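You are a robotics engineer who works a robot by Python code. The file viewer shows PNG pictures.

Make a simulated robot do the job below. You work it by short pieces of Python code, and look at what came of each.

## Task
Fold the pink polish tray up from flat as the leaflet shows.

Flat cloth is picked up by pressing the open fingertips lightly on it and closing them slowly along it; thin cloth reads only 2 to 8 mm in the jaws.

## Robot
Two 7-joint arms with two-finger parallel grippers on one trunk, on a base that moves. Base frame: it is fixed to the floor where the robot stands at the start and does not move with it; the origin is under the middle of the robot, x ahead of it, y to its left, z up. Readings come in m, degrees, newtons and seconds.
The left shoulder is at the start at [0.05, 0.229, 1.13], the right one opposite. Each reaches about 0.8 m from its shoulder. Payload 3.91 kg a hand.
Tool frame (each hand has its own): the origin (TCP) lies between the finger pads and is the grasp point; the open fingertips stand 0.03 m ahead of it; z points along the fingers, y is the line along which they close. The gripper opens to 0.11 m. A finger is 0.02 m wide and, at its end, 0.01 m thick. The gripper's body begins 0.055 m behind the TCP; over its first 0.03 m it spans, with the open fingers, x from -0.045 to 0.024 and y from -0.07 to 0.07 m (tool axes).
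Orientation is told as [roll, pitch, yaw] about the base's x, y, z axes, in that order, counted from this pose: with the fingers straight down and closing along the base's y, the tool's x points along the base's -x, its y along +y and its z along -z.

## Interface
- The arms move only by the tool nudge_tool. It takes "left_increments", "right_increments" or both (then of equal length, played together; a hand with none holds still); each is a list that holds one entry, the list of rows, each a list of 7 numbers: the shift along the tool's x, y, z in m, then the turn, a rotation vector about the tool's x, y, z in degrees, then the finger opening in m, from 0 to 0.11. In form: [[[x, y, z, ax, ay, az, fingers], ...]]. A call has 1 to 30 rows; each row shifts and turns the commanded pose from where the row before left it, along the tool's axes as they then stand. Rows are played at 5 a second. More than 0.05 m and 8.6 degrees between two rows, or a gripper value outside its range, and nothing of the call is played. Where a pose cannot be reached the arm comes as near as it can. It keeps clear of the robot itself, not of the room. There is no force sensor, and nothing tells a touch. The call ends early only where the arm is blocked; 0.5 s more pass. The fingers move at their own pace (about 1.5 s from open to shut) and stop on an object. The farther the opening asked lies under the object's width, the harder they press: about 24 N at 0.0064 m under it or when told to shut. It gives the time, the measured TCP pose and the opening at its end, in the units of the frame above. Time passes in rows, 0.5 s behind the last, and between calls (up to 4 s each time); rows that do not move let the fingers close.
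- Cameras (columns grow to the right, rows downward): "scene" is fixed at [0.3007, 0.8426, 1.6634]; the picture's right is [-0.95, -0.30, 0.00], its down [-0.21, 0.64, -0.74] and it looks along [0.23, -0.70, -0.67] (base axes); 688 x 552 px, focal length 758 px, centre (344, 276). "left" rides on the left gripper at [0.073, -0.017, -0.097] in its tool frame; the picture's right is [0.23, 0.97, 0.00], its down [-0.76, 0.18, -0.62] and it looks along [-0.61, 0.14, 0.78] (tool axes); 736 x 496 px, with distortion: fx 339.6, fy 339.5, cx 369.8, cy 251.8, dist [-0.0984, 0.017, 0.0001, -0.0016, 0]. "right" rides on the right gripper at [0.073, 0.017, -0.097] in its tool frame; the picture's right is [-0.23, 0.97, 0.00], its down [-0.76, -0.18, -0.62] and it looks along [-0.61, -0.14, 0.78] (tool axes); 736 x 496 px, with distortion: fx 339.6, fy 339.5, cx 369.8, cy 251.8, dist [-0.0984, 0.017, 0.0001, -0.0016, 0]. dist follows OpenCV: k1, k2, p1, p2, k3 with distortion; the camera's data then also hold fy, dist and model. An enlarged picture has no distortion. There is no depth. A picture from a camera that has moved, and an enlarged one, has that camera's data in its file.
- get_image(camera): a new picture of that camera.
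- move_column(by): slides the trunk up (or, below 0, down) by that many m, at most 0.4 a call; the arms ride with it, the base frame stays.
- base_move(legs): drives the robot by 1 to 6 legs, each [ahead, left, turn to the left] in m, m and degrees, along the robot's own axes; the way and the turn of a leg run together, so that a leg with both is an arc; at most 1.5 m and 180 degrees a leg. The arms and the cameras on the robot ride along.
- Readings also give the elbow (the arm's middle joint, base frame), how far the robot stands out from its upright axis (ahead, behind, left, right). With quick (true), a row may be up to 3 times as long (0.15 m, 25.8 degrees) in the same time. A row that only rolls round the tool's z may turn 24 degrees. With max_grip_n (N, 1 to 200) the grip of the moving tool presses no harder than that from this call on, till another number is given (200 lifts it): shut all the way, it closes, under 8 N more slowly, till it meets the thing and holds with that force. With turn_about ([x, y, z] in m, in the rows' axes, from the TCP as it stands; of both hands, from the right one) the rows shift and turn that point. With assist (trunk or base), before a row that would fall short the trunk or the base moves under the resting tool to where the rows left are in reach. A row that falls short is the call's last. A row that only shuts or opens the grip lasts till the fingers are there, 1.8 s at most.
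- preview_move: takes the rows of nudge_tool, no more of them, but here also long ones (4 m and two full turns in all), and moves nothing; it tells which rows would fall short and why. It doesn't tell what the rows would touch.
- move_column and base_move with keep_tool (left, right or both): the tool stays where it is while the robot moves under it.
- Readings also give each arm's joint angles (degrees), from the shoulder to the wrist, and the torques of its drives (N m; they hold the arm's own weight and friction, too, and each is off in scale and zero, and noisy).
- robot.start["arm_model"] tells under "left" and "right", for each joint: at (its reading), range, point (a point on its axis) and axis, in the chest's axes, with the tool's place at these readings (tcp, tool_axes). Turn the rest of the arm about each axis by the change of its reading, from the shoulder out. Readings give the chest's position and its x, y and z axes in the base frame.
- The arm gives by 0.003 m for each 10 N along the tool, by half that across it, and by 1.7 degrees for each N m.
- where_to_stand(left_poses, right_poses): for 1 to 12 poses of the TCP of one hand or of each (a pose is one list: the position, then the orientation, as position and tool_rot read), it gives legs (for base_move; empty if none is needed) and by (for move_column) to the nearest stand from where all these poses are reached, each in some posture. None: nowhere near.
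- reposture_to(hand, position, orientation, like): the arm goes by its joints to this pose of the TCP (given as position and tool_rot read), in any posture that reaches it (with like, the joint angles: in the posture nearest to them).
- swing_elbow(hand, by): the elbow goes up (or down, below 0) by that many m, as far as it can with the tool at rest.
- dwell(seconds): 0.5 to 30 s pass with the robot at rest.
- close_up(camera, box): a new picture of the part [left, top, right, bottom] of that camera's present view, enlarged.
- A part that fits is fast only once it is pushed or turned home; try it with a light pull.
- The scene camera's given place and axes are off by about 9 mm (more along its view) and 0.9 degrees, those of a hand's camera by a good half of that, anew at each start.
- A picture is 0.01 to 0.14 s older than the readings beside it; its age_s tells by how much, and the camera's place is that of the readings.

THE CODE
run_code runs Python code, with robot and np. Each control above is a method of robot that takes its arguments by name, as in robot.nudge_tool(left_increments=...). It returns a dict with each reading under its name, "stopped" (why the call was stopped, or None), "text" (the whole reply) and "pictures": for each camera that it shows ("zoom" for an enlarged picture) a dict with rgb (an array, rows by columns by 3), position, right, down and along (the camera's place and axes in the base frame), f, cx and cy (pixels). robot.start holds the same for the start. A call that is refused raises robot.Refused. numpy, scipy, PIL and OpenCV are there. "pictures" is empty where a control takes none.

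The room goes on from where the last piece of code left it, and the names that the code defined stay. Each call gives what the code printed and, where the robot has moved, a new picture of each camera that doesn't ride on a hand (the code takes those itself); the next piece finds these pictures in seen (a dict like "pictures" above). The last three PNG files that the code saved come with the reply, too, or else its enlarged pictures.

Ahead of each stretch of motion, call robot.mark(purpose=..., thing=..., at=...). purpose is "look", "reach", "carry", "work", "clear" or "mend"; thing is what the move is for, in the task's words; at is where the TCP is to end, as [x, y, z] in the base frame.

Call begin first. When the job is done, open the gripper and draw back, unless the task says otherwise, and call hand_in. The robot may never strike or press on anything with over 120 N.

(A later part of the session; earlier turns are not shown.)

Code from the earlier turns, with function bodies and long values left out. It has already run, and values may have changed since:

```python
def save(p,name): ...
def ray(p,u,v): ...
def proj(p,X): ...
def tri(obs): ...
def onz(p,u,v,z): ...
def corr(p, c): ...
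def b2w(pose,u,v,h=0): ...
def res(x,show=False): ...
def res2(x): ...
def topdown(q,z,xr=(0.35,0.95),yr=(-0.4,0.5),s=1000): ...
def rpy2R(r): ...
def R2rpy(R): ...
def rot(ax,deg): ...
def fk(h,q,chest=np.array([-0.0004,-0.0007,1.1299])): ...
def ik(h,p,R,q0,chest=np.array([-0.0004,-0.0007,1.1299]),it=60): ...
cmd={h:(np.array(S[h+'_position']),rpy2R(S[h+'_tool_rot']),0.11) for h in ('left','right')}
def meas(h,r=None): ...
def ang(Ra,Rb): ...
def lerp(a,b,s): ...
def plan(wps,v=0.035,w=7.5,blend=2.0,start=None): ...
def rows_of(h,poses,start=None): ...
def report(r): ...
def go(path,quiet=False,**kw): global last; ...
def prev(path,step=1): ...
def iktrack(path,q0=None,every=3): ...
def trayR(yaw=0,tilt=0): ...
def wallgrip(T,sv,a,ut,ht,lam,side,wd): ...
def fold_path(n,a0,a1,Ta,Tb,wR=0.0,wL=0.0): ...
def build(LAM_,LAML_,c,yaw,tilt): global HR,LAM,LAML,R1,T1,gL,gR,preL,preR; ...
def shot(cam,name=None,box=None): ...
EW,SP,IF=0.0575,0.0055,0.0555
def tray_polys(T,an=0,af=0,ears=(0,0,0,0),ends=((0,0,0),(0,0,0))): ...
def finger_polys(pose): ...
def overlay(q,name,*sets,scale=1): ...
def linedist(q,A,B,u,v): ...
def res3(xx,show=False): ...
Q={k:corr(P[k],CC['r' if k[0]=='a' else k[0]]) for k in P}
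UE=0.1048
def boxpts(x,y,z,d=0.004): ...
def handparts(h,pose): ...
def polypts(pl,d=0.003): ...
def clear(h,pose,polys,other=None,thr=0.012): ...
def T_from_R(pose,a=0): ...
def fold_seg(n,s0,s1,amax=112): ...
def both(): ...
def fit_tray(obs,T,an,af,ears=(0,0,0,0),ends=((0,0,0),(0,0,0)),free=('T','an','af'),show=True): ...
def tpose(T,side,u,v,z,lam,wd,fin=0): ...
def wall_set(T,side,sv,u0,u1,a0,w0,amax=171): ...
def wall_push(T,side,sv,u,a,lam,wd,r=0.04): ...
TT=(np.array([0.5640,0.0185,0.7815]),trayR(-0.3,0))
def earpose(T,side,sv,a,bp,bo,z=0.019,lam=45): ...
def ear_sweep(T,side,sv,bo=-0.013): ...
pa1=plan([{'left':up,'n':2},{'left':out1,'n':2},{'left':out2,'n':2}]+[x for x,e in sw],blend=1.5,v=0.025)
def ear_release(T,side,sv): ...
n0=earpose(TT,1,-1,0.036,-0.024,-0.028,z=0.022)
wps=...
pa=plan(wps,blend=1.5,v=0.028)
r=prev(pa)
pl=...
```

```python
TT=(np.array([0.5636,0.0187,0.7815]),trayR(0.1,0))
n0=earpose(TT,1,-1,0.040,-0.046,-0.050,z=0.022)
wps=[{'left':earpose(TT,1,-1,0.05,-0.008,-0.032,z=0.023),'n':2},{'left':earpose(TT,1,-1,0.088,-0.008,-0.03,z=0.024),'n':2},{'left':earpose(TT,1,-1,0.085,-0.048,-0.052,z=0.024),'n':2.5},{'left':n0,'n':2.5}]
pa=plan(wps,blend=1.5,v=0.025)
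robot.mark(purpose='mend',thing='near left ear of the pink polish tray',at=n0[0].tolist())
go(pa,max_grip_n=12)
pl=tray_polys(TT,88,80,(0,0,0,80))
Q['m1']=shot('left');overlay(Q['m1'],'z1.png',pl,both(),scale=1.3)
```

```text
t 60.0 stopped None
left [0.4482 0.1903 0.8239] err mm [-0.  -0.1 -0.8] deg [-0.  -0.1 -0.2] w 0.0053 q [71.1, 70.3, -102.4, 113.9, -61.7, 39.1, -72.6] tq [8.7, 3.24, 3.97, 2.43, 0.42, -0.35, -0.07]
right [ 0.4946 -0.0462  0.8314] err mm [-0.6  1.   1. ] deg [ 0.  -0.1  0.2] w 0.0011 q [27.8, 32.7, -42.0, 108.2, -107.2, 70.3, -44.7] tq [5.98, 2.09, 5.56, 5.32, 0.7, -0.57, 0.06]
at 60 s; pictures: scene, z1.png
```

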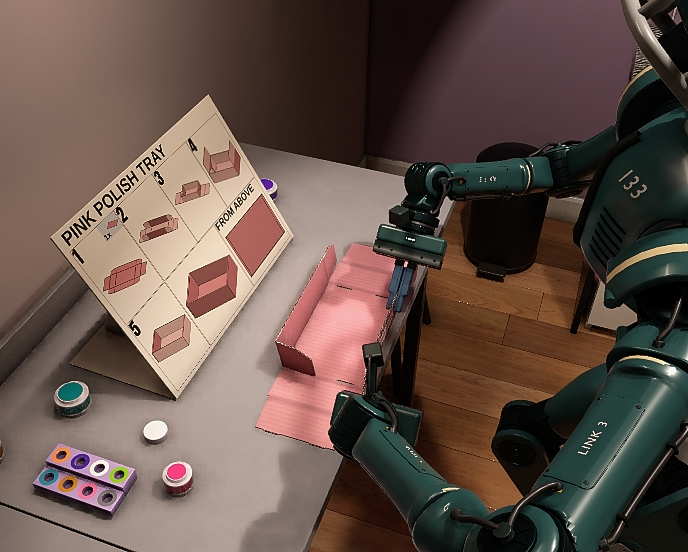

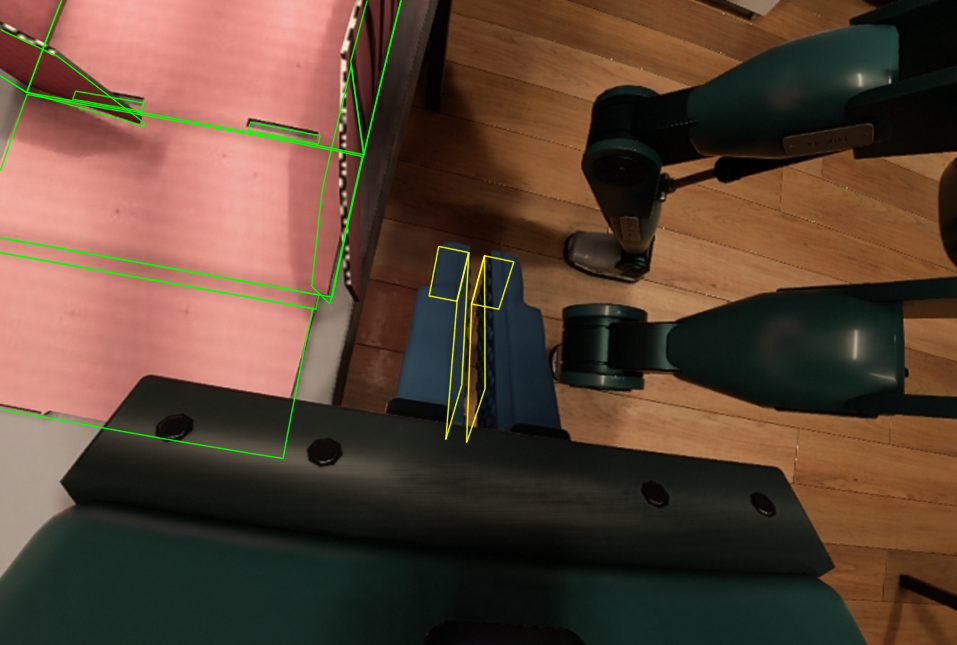

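```python
TT=(np.array([0.5642,0.0182,0.7815]),trayR(-0.5,0))
def ear_sweep(T,side,sv,bo=-0.013,e0=0):
    h='left' if side>0 else 'right';r=0.038;w=[]
    for e in(e0,20,40,60,75):
        a,b=r*np.cos(np.radians(e)),r*np.sin(np.radians(e));bp=b-0.011
        w.append(({h:earpose(T,side,sv,a,bp,min(bo,bp-0.004)),'n':1.1},e))
    for e,rr in((90,0.029),(110,0.033),(130,0.037),(145,0.04)):
        a,b=rr*np.cos(np.radians(e)),rr*np.sin(np.radians(e))
        w.append(({h:earpose(T,side,sv,a+0.001,b,bo if e<140 else (bo-0.002)/2),'n':1.1},e))
    w.append(({h:earpose(T,side,sv,-0.038,0.0145,-0.0035),'n':1.5},152))
    return w
sw=ear_sweep(TT,1,-1,bo=-0.009,e0=-10)
pa=plan([x_ for x_,e in sw],blend=1.5,v=0.02);pa['left']+=[pa['left'][-1]]
robot.mark(purpose='work',thing='near left ear of the pink polish tray (fold in)',at=pa['left'][-1][0].tolist())
go(pa,max_grip_n=12)
Q['m1']=shot('left');overlay(Q['m1'],'z0.png',tray_polys(TT,88,80,(0,0,152,80)),both(),scale=1.3)
UL,HLt=0.042,0.029
above=tpose(TT,1,0.10,-0.035,0.075,45,0.04)
aboveF=tpose(TT,1,0.075,0.068,0.075,45,0.04)
hL=wallgrip(TT,1,86,UL,HLt,45,1,0.036)
wps=ear_release(TT,1,-1)[:2]+[{'left':earpose(TT,1,-1,0.018,0.036,-0.008,z=0.04),'n':1},{'left':tpose(TT,1,0.128,-0.045,0.075,45,0.04)},{'left':aboveF},{'left':hL}]
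pa=plan(wps,blend=1.5,v=0.025)
for i in range(4,len(pa['left'])): print(i,clear('left',pa['left'][i],tray_polys(TT,88,80,(0,0,80,80)),cmd['right'],thr=0.008))
r=prev(pa)
```

```text
t 63.8 stopped None
left [0.5022 0.1133 0.821 ] err mm [-1.2  0.6 -0.7] deg [ 0.2  0.1 -0.1] w 0.018 q [76.2, 52.6, -105.4, 104.3, -62.4, 35.8, -63.4] tq [10.9, 2.4, 4.73, 1.81, 0.31, -0.32, -0.03]
right [ 0.4945 -0.0462  0.8314] err mm [-0.7  1.   1. ] deg [-0.2  0.1  0.4] w 0.0011 q [27.9, 32.7, -42.0, 108.3, -107.1, 70.4, -44.5] tq [6.31, 1.69, 5.75, 5.36, 0.66, -0.63, 0.1]
4 ['f-1-ear1-1:6']
5 []
6 []
7 []
8 []
9 []
10 []
11 []
12 []
13 []
14 []
15 rows: every row is in reach
at 64 s; pictures: scene, z0.png
```

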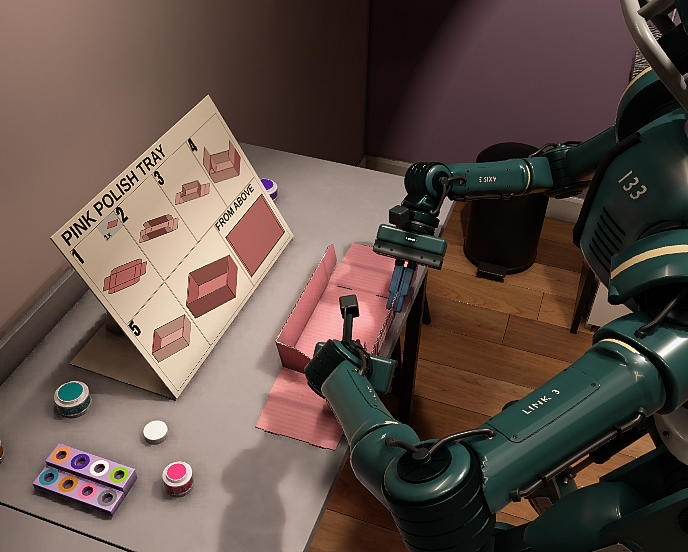

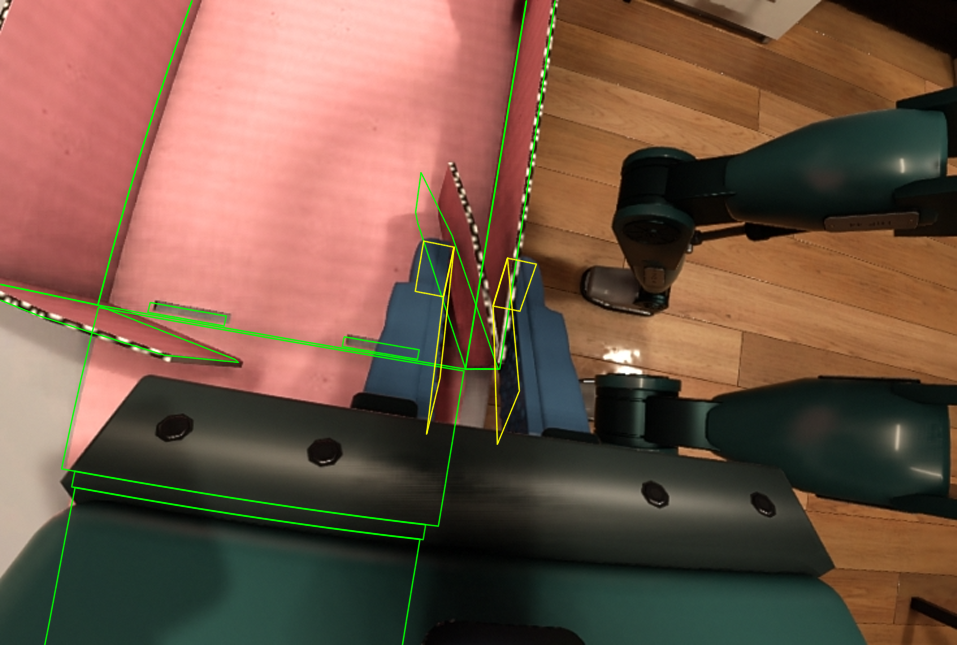

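```python
robot.mark(purpose='reach',thing='far long wall of the pink polish tray (hold the tray)',at=hL[0].tolist())
go(pa,max_grip_n=200)
pl=tray_polys(TT,88,80,(0,0,85,80))
Q['m']=shot('scene',None,[200,200,440,450]);overlay(Q['m'],'z0.png',pl,both(),scale=1.5)
Q['m1']=shot('left');overlay(Q['m1'],'z1.png',pl,both(),scale=1.3)
Q['m2']=shot('right');overlay(Q['m2'],'z2.png',pl,both(),scale=1.3)
```

```text
t 67.3 stopped None
left [0.635  0.0803 0.8312] err mm [-0.4 -0.5 -0.4] deg [-0.1  0.2 -0.2] w 0.0357 q [74.7, 30.6, -95.5, 65.7, -49.7, 55.3, -74.2] tq [15.06, 2.16, 4.35, 1.12, 0.4, -0.27, -0.01]
right [ 0.4947 -0.0462  0.8314] err mm [-0.5  1.   1. ] deg [-0.1 -0.1  0.1] w 0.0011 q [27.8, 32.7, -42.0, 108.3, -107.2, 70.4, -44.5] tq [5.94, 2.02, 5.65, 5.37, 0.63, -0.52, 0.07]
at 67 s; pictures: scene, z0.png, z1.png, z2.png
```

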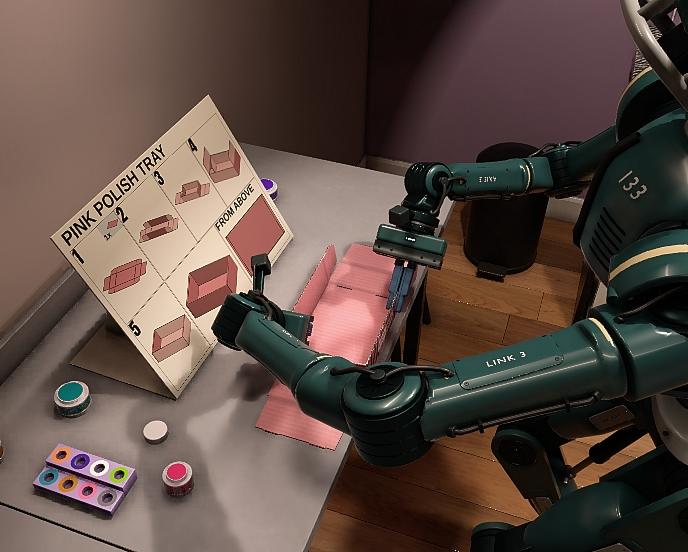

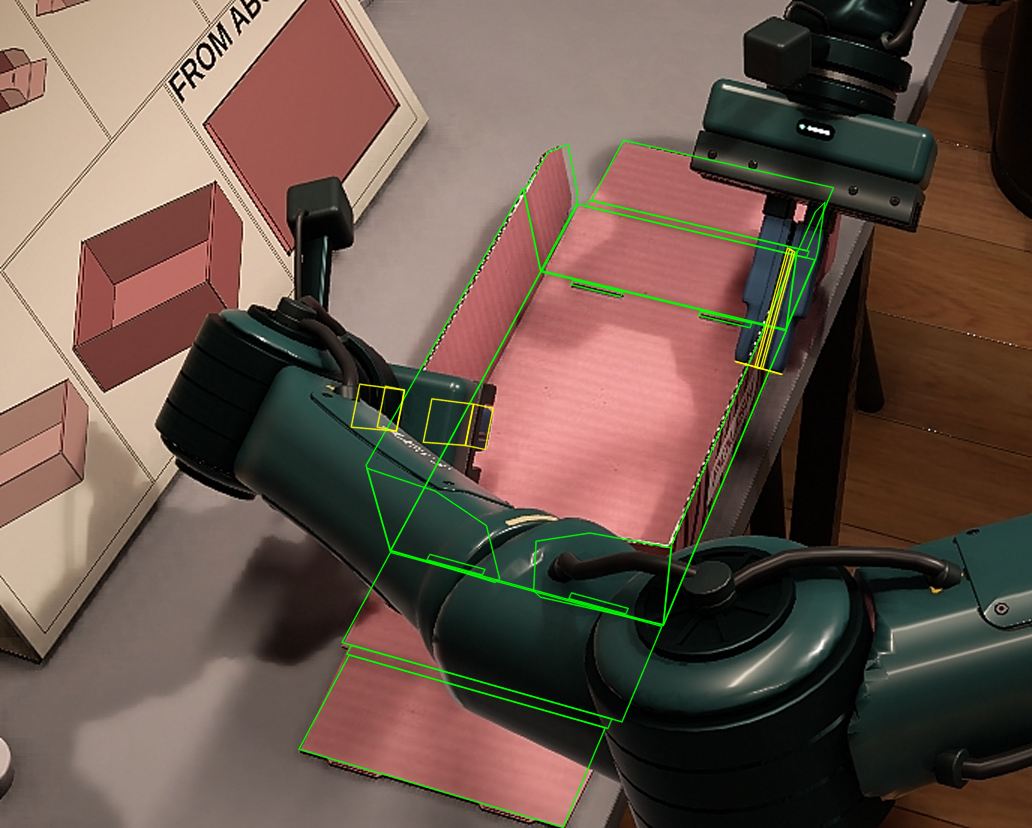

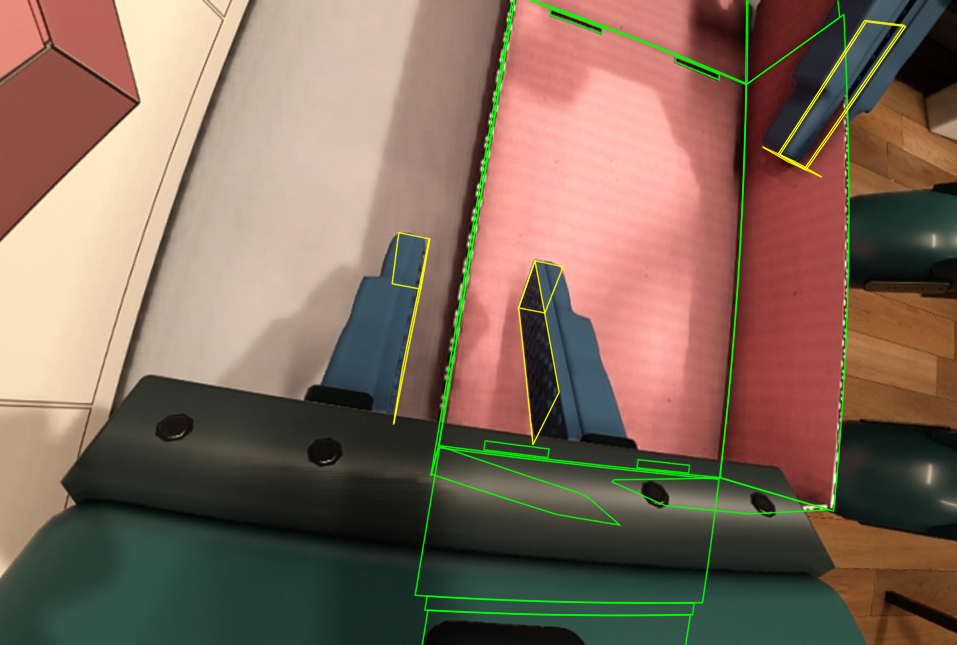

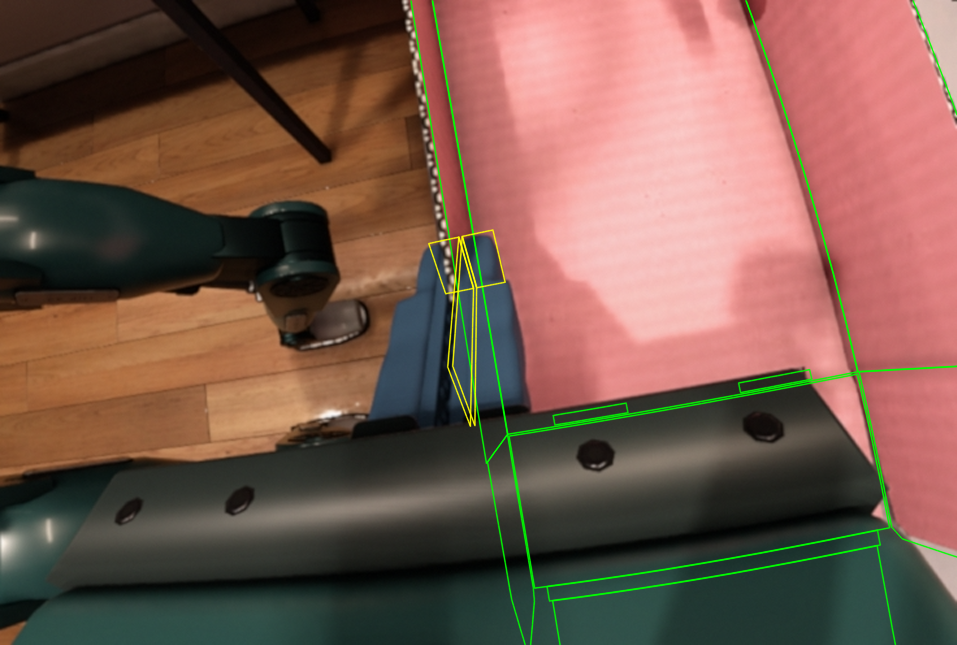

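```python
hL=wallgrip(TT,1,89,UL,HLt+0.0003,45,1,0.0)
pa=plan([{'left':(hL[0],hL[1],0.012),'n':2}],blend=1);pa['left']+=[hL]
robot.mark(purpose='reach',thing='far long wall of the pink polish tray (hold the tray)',at=hL[0].tolist())
go(pa)
sw=ear_sweep(TT,-1,-1,bo=-0.012,e0=-12)
wps=[{'right':(cmd['right'][0],cmd['right'][1],0.024),'n':2},{'right':earpose(TT,-1,-1,-0.03,0.006,-0.016,z=0.076),'n':2},{'right':earpose(TT,-1,-1,0.02,-0.044,-0.048,z=0.07),'n':2.5},{'right':earpose(TT,-1,-1,0.036,-0.043,-0.047,z=0.026),'n':2}]+[x_ for x_,e in sw]
pa=plan(wps,blend=1.5,v=0.025);pa['right']+=[pa['right'][-1]]
for i in range(2,11): print(i,clear('right',pa['right'][i],tray_polys(TT,84,89,(-15,-6,85,80)),cmd['left'],thr=0.01))
r=prev(pa)
if 'every row' in r['text']:
    robot.mark(purpose='work',thing='near right ear of the pink polish tray (fold in)',at=pa['right'][-1][0].tolist())
    go(pa,max_grip_n=12)
    pl=tray_polys(TT,88,89,(158,-6,85,80))
    Q['m']=shot('scene',None,[200,200,440,450]);overlay(Q['m'],'z0.png',pl,both(),scale=1.5)
    Q['m1']=shot('left');overlay(Q['m1'],'z1.png',pl,both(),scale=1.3)
    Q['m2']=shot('right');overlay(Q['m2'],'z2.png',pl,both(),scale=1.3)
```

```text
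t 68.7 stopped None
left [0.6315 0.0794 0.833 ] err mm [-1.2 -1.4  1. ] deg [-0.   0.2 -0.2] w 0.0013 q [75.7, 32.3, -97.5, 69.3, -49.8, 51.3, -74.9] tq [15.03, 1.59, 5.08, 0.06, 0.39, -0.4, -0.02]
right [ 0.4949 -0.0462  0.8314] err mm [-0.3  1.   1. ] deg [-0.1 -0.1  0.2] w 0.0011 q [27.9, 32.7, -42.0, 108.3, -107.2, 70.3, -44.6] tq [5.69, 1.69, 5.39, 5.69, 0.7, -0.41, 0.11]
2 ['f-1-wall-1:7']
3 ['f-1-wall-1:8']
4 []
5 []
6 []
7 []
8 []
9 ['f1-ear-1-1:4']
10 ['f-1-ear-1-1:4', 'f1-ear-1-1:0']
23 rows: every row is in reach
t 74.0 stopped None
left [0.6318 0.0795 0.833 ] err mm [-0.9 -1.3  1. ] deg [-0.   0.1 -0.2] w 0.0013 q [75.7, 32.3, -97.5, 69.3, -49.8, 51.2, -75.0] tq [14.85, 1.91, 4.77, 1.13, 0.6, -0.32, -0.05]
right [ 0.5018 -0.0747  0.8231] err mm [0.  0.5 1.4] deg [-0.1  0.1  0.4] w 0.0171 q [27.2, 35.1, -39.6, 105.1, -102.0, 71.9, -49.6] tq [6.39, 2.23, 5.51, 5.42, 0.64, -0.5, 0.08]
at 74 s; pictures: scene, z0.png, z1.png, z2.png
```

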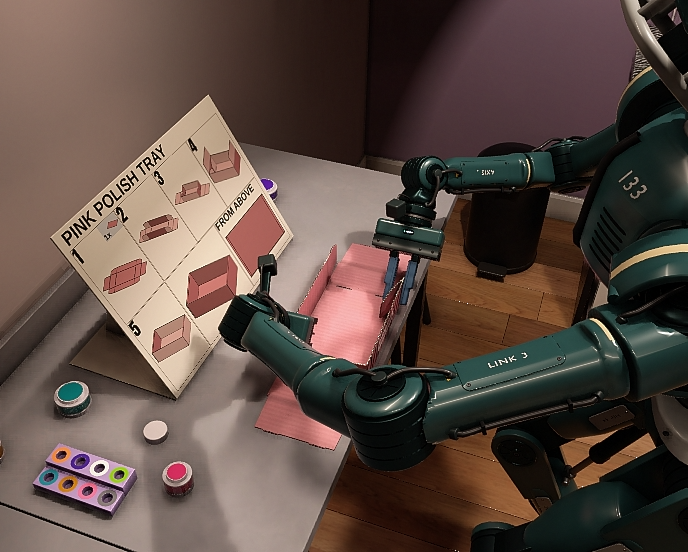

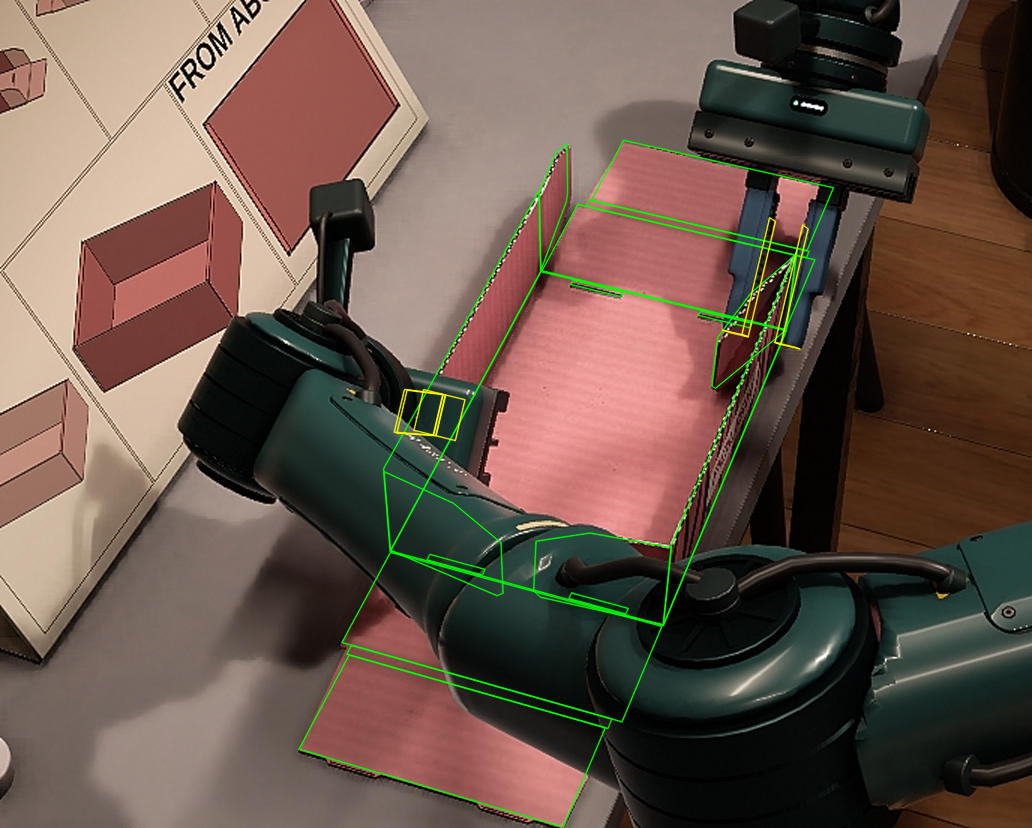

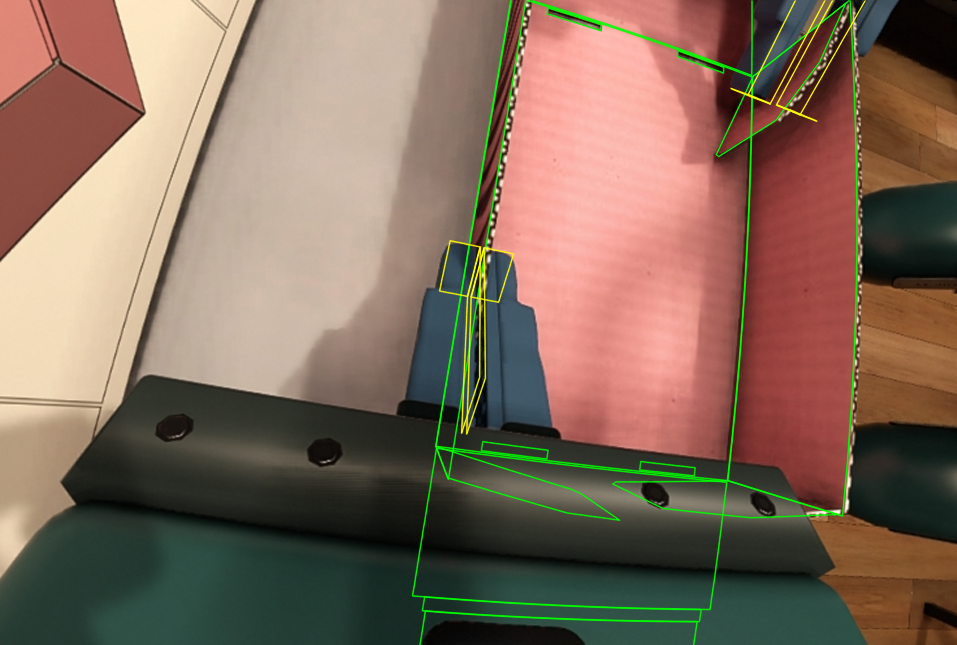

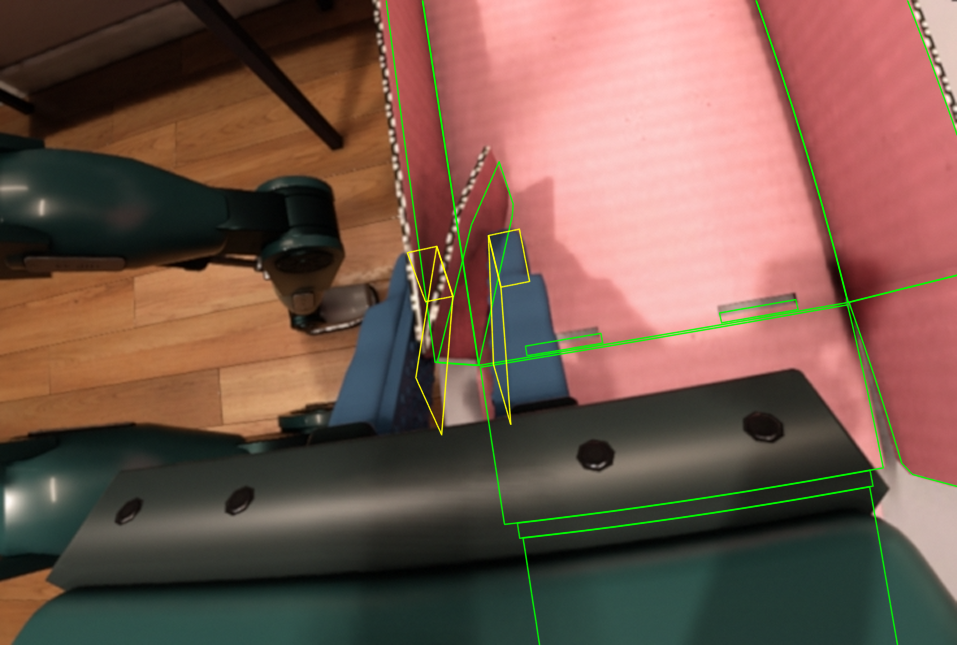

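```python
sw=ear_sweep(TT,-1,1,bo=-0.009,e0=-5)
wps=ear_release(TT,-1,-1)+[{'right':earpose(TT,-1,1,0.085,0.045,0.038,z=0.026)},{'right':earpose(TT,-1,1,0.088,-0.036,-0.040,z=0.026)},{'right':earpose(TT,-1,1,0.042,-0.036,-0.040,z=0.022),'n':2.2}]+[x_ for x_,e in sw]
pa=plan(wps,blend=1.5,v=0.027);pa['right']+=[pa['right'][-1]]
for i in range(4,17): print(i,clear('right',pa['right'][i],tray_polys(TT,84,89,(85,-8,85,80)),cmd['left'],thr=0.012))
r=prev(pa)
if 'every row' in r['text']:
    robot.mark(purpose='work',thing='far right ear of the pink polish tray (fold in)',at=pa['right'][-1][0].tolist())
    go(pa,max_grip_n=12)
    pl=tray_polys(TT,84,89,(85,160,85,80))
    Q['m']=shot('scene',None,[200,200,440,450]);overlay(Q['m'],'z0.png',pl,both(),scale=1.5)
    Q['m1']=shot('left');overlay(Q['m1'],'z1.png',pl,both(),scale=1.3)
    Q['m2']=shot('right');overlay(Q['m2'],'z2.png',pl,both(),scale=1.3)
```

```text
4 []
5 []
6 []
7 []
8 []
9 []
10 []
11 []
12 []
13 ['f-1-ear-11:6']
14 ['f-1-ear-11:1', 'f1-ear-11:10']
15 ['f-1-ear-11:7', 'f-1-end-1:12', 'f1-ear-11:2']
16 ['f-1-end-1:12', 'f1-ear-11:0']
27 rows: every row is in reach
t 79.5 stopped None
left [0.6319 0.0796 0.833 ] err mm [-0.8 -1.2  1. ] deg [-0.   0.1 -0.1] w 0.0013 q [75.6, 32.3, -97.5, 69.3, -49.8, 51.1, -74.9] tq [15.09, 1.72, 4.66, 1.65, 0.52, -0.18, -0.04]
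right [ 0.6244 -0.0754  0.8223] err mm [-0.6  0.9  0.6] deg [-0.2  0.1  0.1] w 0.0193 q [44.3, 22.9, -41.6, 72.3, -97.5, 76.0, -64.4] tq [10.18, 0.94, 5.64, 5.34, 0.85, -0.4, 0.01]
at 80 s; pictures: scene, z0.png, z1.png, z2.png
```

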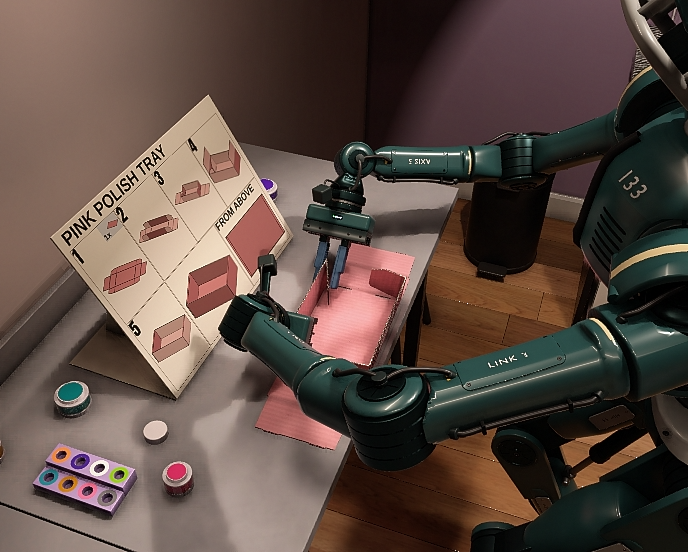

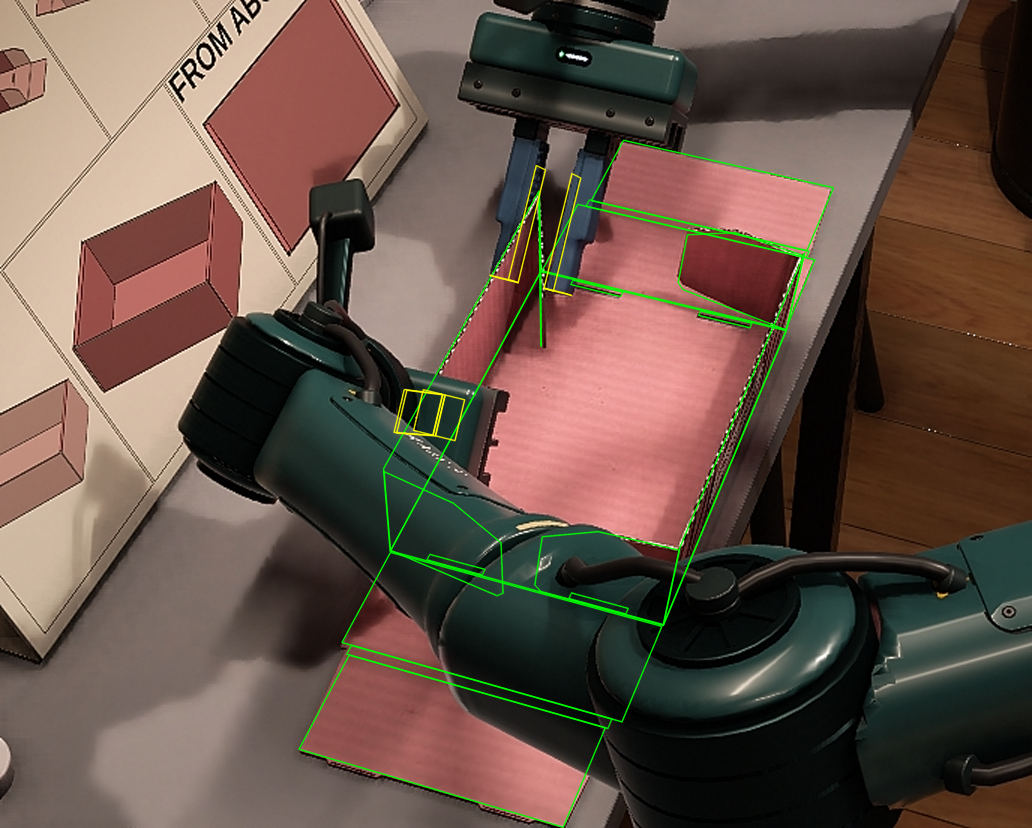

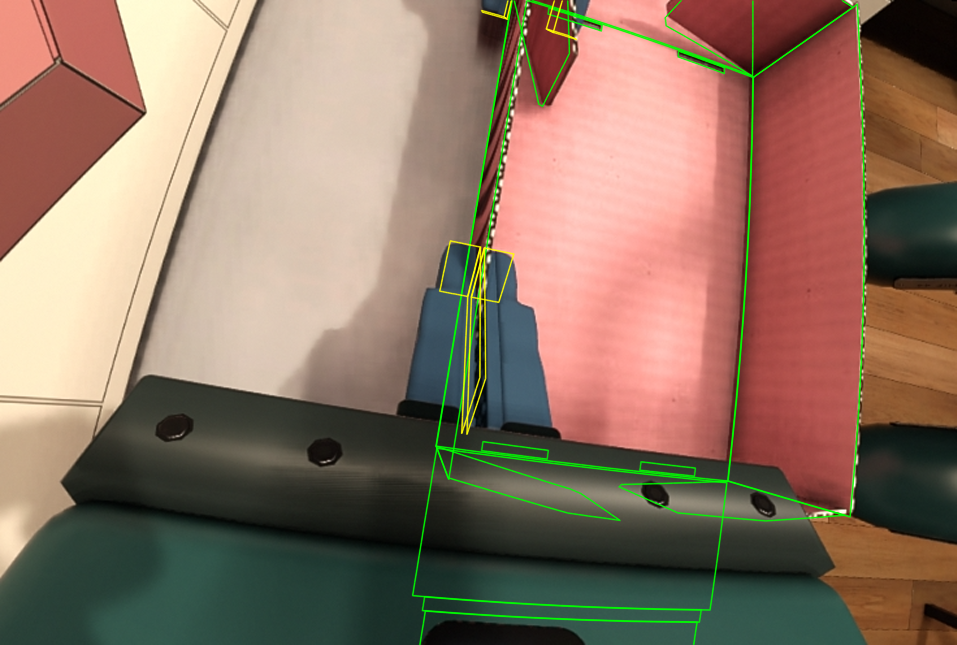

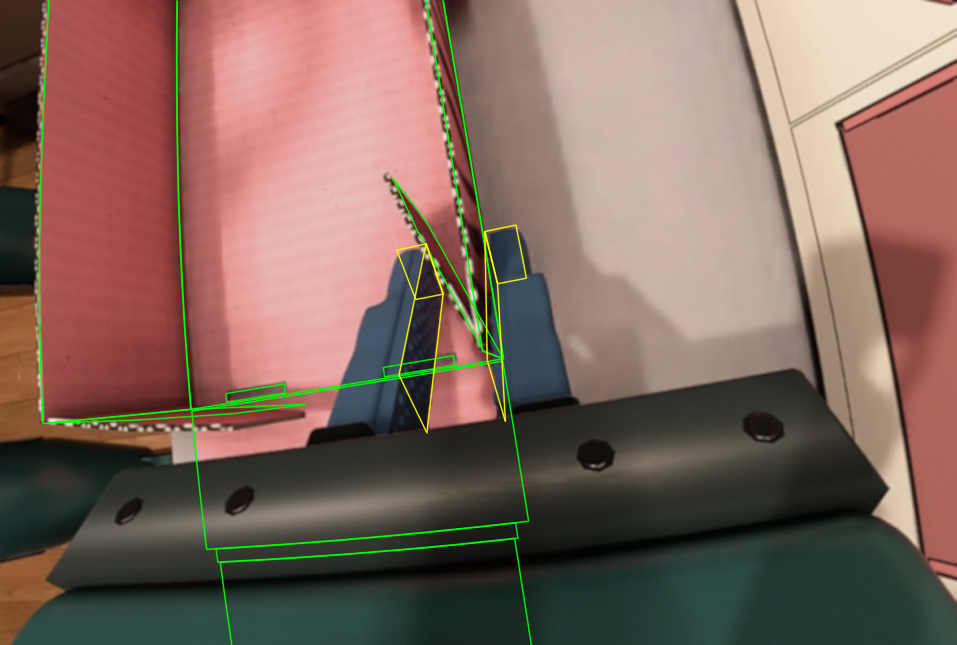

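```python
def endpose(T,side,a,z,lam,wd,v=0.015):
    """(a,z): pad-side tip corner of the leading (inner) finger, a outward from the end crease; closing along u, camera toward the far side"""
    c,Rb=T;ev,eu,en=Rb.T;ea=side*eu;cl,sl=np.cos(np.radians(lam)),np.sin(np.radians(lam))
    zz=-ea*sl-en*cl;m=ea*cl-en*sl
    tip=c+(UE+a)*ea+z*en+v*ev+m*wd/2
    return (tip-0.03*zz,np.stack([ev,np.cross(zz,ev),zz],1),wd)
def tiltT(T,side,deg):
    """raise the end on 'side' by turning about the base's opposite end edge"""
    c,Rb=T;ev,eu,en=Rb.T;piv=c-side*UE*eu-0.00075*en;Rr=rot(ev,side*deg)
    return (piv+Rr@(c-piv),Rr@Rb)
def carry(pose,Ta,Tb):
    Rr=Tb[1]@Ta[1].T;return (Tb[0]+Rr@(pose[0]-Ta[0]),Rr@pose[1],pose[2])
holdL=(cmd['left'][0]+[-0.0005,-0.0005,0.0006],cmd['left'][1],0.0)
Tt=tiltT(TT,-1,8);print(Tt[0],tray_polys(Tt)['flap-1'])
pre=endpose(TT,-1,0.145,0.020,45,0.0)
rel=ear_release(TT,-1,1)
mid=lerp(rel[-1]['right'],pre,0.55);mid=(mid[0]+[0,-0.028,0.014],mid[1],0.006)
wps=rel+[{'right':mid,'left':holdL},{'right':lerp(mid,pre,0.35),'left':holdL},{'right':pre,'left':carry(holdL,TT,Tt)}]
pa=plan(wps,blend=1.5,v=0.027,w=7.9)
for i in range(4,len(pa['right'])):
    dg=ang(pa['left'][i][1],holdL[1]);print(i,round(dg,1),clear('right',pa['right'][i],tray_polys(tiltT(TT,-1,dg),84,89,(83,85,85,80)),pa['left'][i],thr=0.012))
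print(clear('left',pa['left'][-1],tray_polys(Tt,84,89,(83,85,85,80),((0,0,0),(8,0,0)))))
r=prev(pa)
```

```text
[0.5642 0.0193 0.7961] [[ 0.6236 -0.1474  0.8194]
 [ 0.6231 -0.2023  0.8272]
 [ 0.5015 -0.2013  0.8272]
 [ 0.502  -0.1463  0.8194]]
4 0.0 []
5 0.0 []
6 0.0 []
7 0.0 []
8 0.0 []
9 0.0 []
10 0.0 []
11 0.0 []
12 0.0 []
13 0.8 []
14 2.9 []
15 5.2 []
16 7.2 []
17 8.0 []
['f-1-wall1:1', 'f1-wall1:1']
18 rows: every row is in reach
at 80 s; pictures: scene
```

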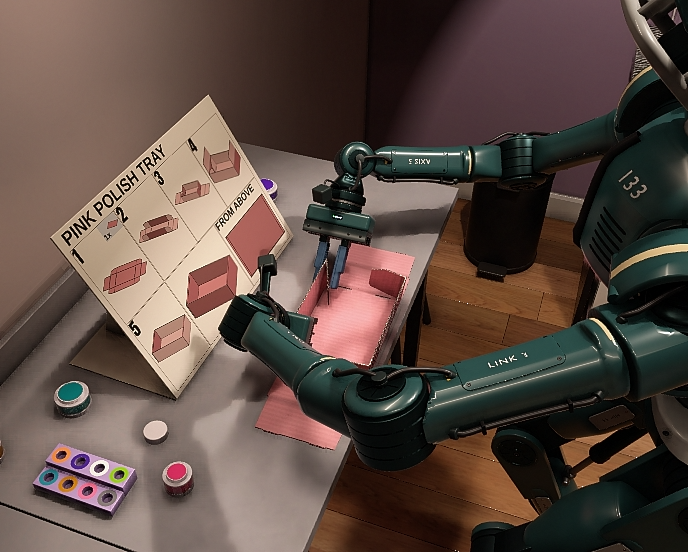

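```python
robot.mark(purpose='reach',thing='right end flap of the pink polish tray',at=pre[0].tolist())
go(pa,max_grip_n=200)
pl=tray_polys(Tt,84,89,(83,85,85,80),((0,0,0),(8,0,0)))
Q['m']=shot('scene',None,[230,150,470,400]);overlay(Q['m'],'z0.png',pl,both(),scale=1.5)
Q['m1']=shot('left');overlay(Q['m1'],'z1.png',pl,both(),scale=1.3)
Q['m2']=shot('right');overlay(Q['m2'],'z2.png',pl,both(),scale=1.3)
```

```text
t 83.6 stopped None
left [0.6313 0.0885 0.838 ] err mm [-1.   0.6  0. ] deg [ 0.4 -0.1 -0.2] w 0.0013 q [71.0, 34.5, -91.7, 68.1, -44.3, 52.8, -82.6] tq [14.45, 1.45, 4.8, 1.42, 0.55, -0.11, -0.05]
right [ 0.5757 -0.2524  0.8225] err mm [-1.1  0.5 -0.2] deg [-0.1  0.1  0. ] w 0.0001 q [33.9, 45.0, -31.9, 79.1, -83.6, 82.4, 12.1] tq [7.48, 6.14, 6.25, 4.22, 0.85, -0.23, -0.02]
at 84 s; pictures: scene, z0.png, z1.png, z2.png
```

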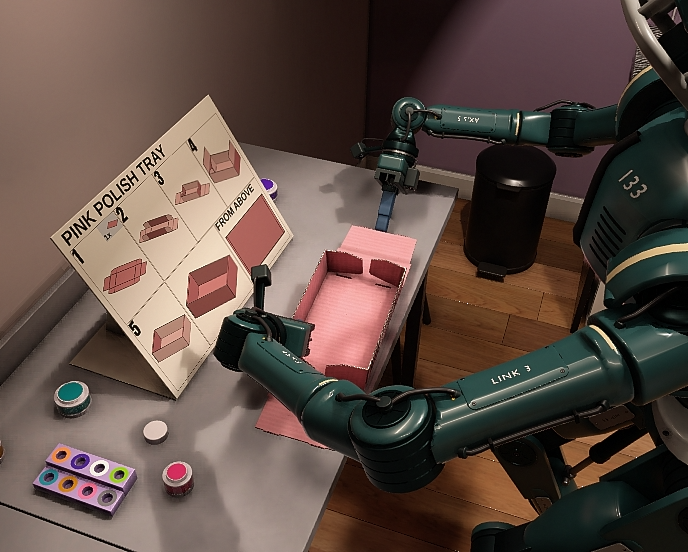

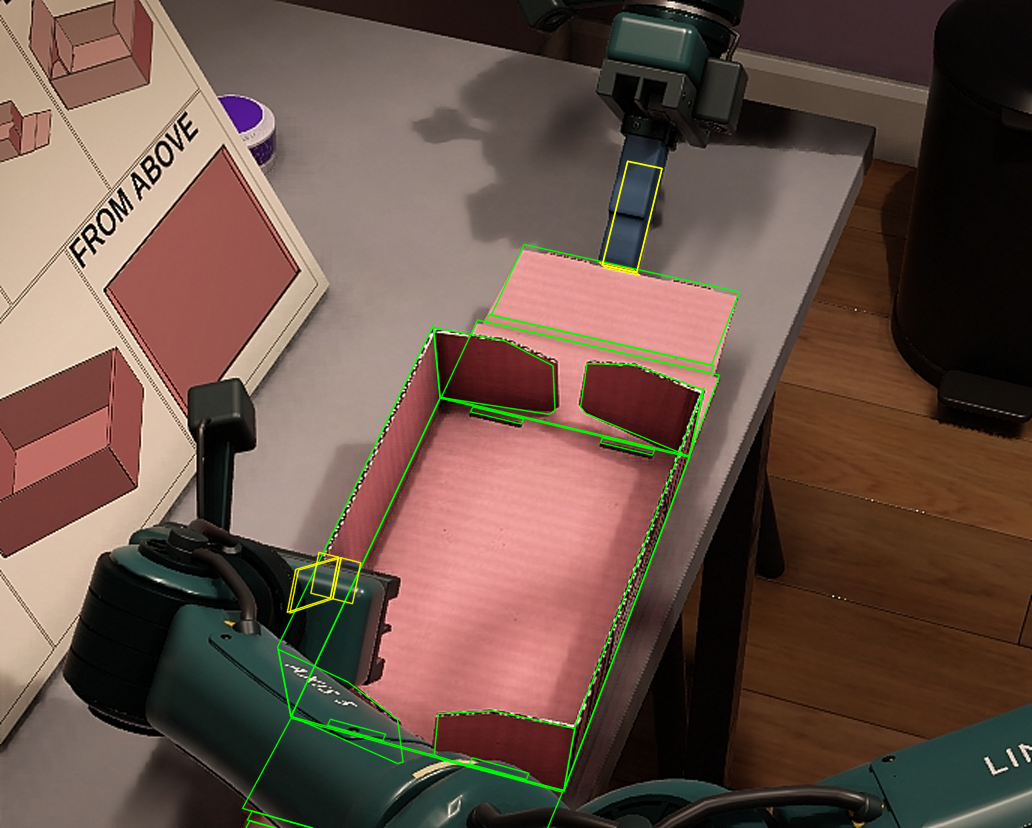

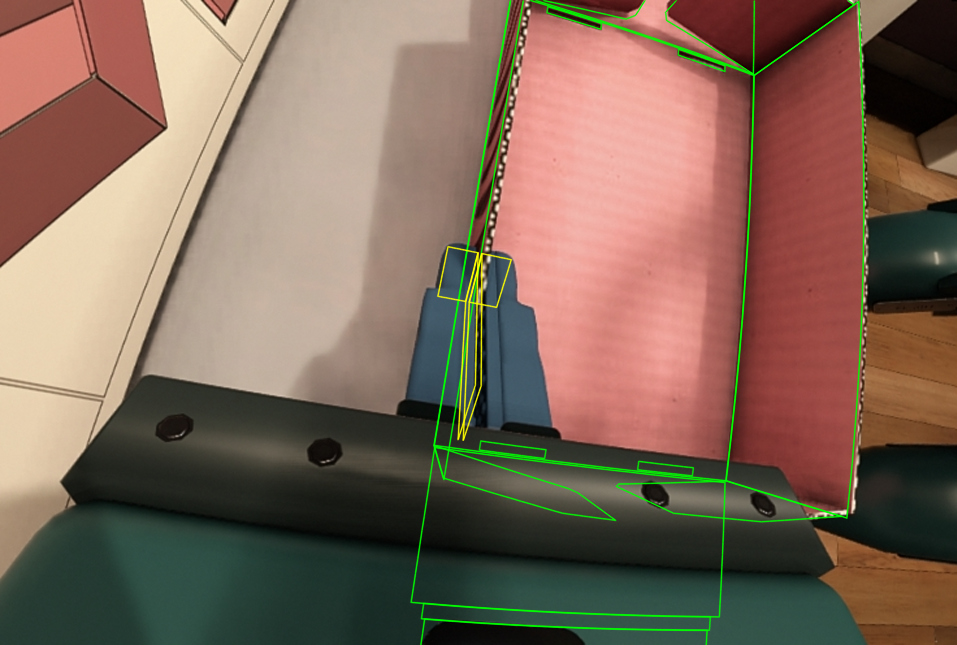

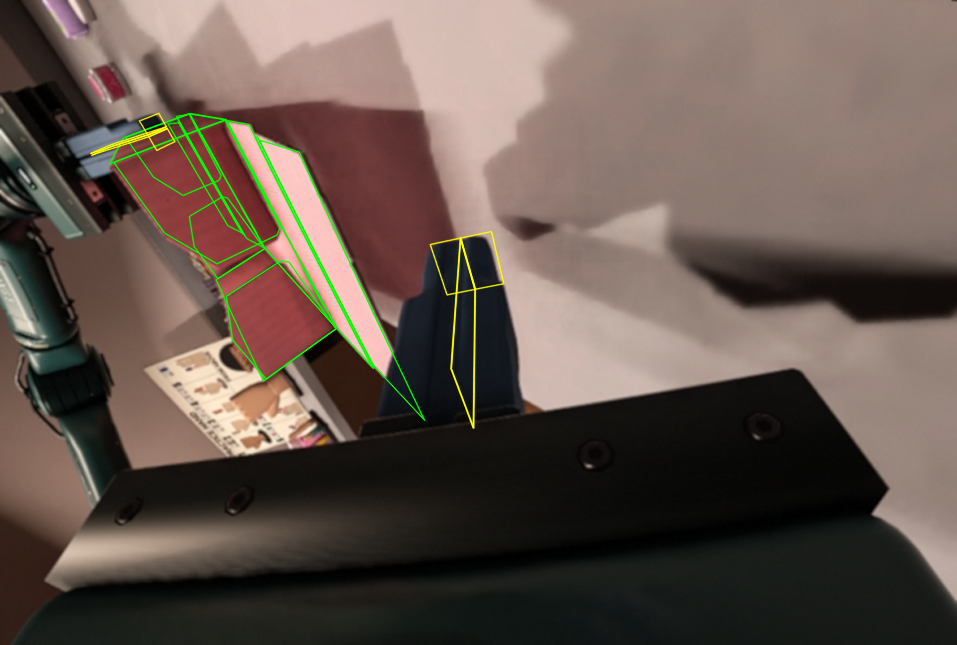

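```python
def d2(t): return np.array([np.cos(np.radians(t)),np.sin(np.radians(t))])
def chain(al,ph,r):
    return EW*d2(al)+SP*d2(al+ph/2)+r*d2(al+ph)+0.0012*d2(al+ph-90)
def lead_for(al,ph,lam,r=0.0375):
    th=al+ph;m=d2(-lam)
    if th<90-lam: return chain(al,ph,IF)-(IF-r)*d2(90-lam)+0.009*m
    P_=chain(al,ph,r)
    return P_+0.009*m*np.clip((180-lam-th)/30,0,1)
def raise_end(T,side,hold,holdh,Tt):
    h='left' if side>0 else 'right'
    w=[{h:endpose(T,side,0.112,0.021,45,0.0),holdh:carry(hold,T,Tt),'n':2},
       {h:endpose(T,side,*(lead_for(17,13,45)+[-0.002,0.001]),45,0.0),holdh:hold,'n':3}]
    for al,ph,wd in[(24,18,0),(32,23,0),(42,28,0.004),(52,32,0.018),(62,36,0.033),(71,40,0.048),(80,44,0.06),(88,50,0.062)]:
        w.append({h:endpose(T,side,*lead_for(al,ph,45),45,wd),'n':1.3})
    return w
wps=raise_end(TT,-1,holdL,'left',Tt)
for (al,ph),x_ in zip([(17,13),(24,18),(32,23),(42,28),(52,32),(62,36),(71,40),(80,44),(88,50)],wps[1:]):
    print(al,ph,lead_for(al,ph,45),clear('right',x_['right'],tray_polys(TT,84,89,(88,88,85,80),((al,ph/2,ph/2),(0,0,0))),holdL,thr=0.008))
pa=plan(wps,blend=1.5,v=0.02)
r=prev(pa)
def look3(pl,box=[230,150,470,400]):
    Q['m']=shot('scene',None,box);overlay(Q['m'],'z0.png',pl,both(),scale=1.5)
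    Q['m1']=shot('left');overlay(Q['m1'],'z1.png',pl,both(),scale=1.3)
    Q['m2']=shot('right');overlay(Q['m2'],'z2.png',pl,both(),scale=1.3)
if 'every row' in r['text']:
    robot.mark(purpose='work',thing='right end wall of the pink polish tray (fold up)',at=pa['right'][-1][0].tolist())
    go(pa)
    look3(tray_polys(TT,84,89,(88,88,85,80),((88,25,25),(0,0,0))))
```

```text
17 13 [0.1023 0.0266] ['f-1-flap-1:0']
24 18 [0.0928 0.0435] ['f-1-flap-1:0']
32 23 [0.0816 0.0579] ['f-1-flap-1:1']
42 28 [0.0661 0.0715] ['f-1-flap-1:0']
52 32 [0.0489 0.0812] ['f-1-flap-1:0']
62 36 [0.0303 0.0871] ['f-1-flap-1:1']
71 40 [0.0114 0.0902] ['f-1-flap-1:1']
80 44 [-0.0088  0.0914] ['f-1-flap-1:0']
88 50 [-0.0272  0.0885] ['f-1-flap-1:1']
17 rows: every row is in reach
t 87.4 stopped None
left [0.6321 0.0805 0.8321] err mm [-0.1  0.2 -0.5] deg [-0.2  0.1 -0. ] w 0.0013 q [75.3, 32.6, -97.0, 69.7, -50.4, 51.0, -74.7] tq [15.68, 0.8, 4.88, 1.67, 0.55, -0.37, 0.02]
right [ 0.5774 -0.1018  0.8705] err mm [-0.7  0.9  1.2] deg [-0.3  0.4  0.2] w 0.061 q [40.7, 32.8, -39.2, 90.8, -94.2, 78.5, 35.4] tq [8.94, 1.52, 6.16, 4.82, 0.89, -0.62, 0.0]
at 87 s; pictures: scene, z0.png, z1.png, z2.png
```

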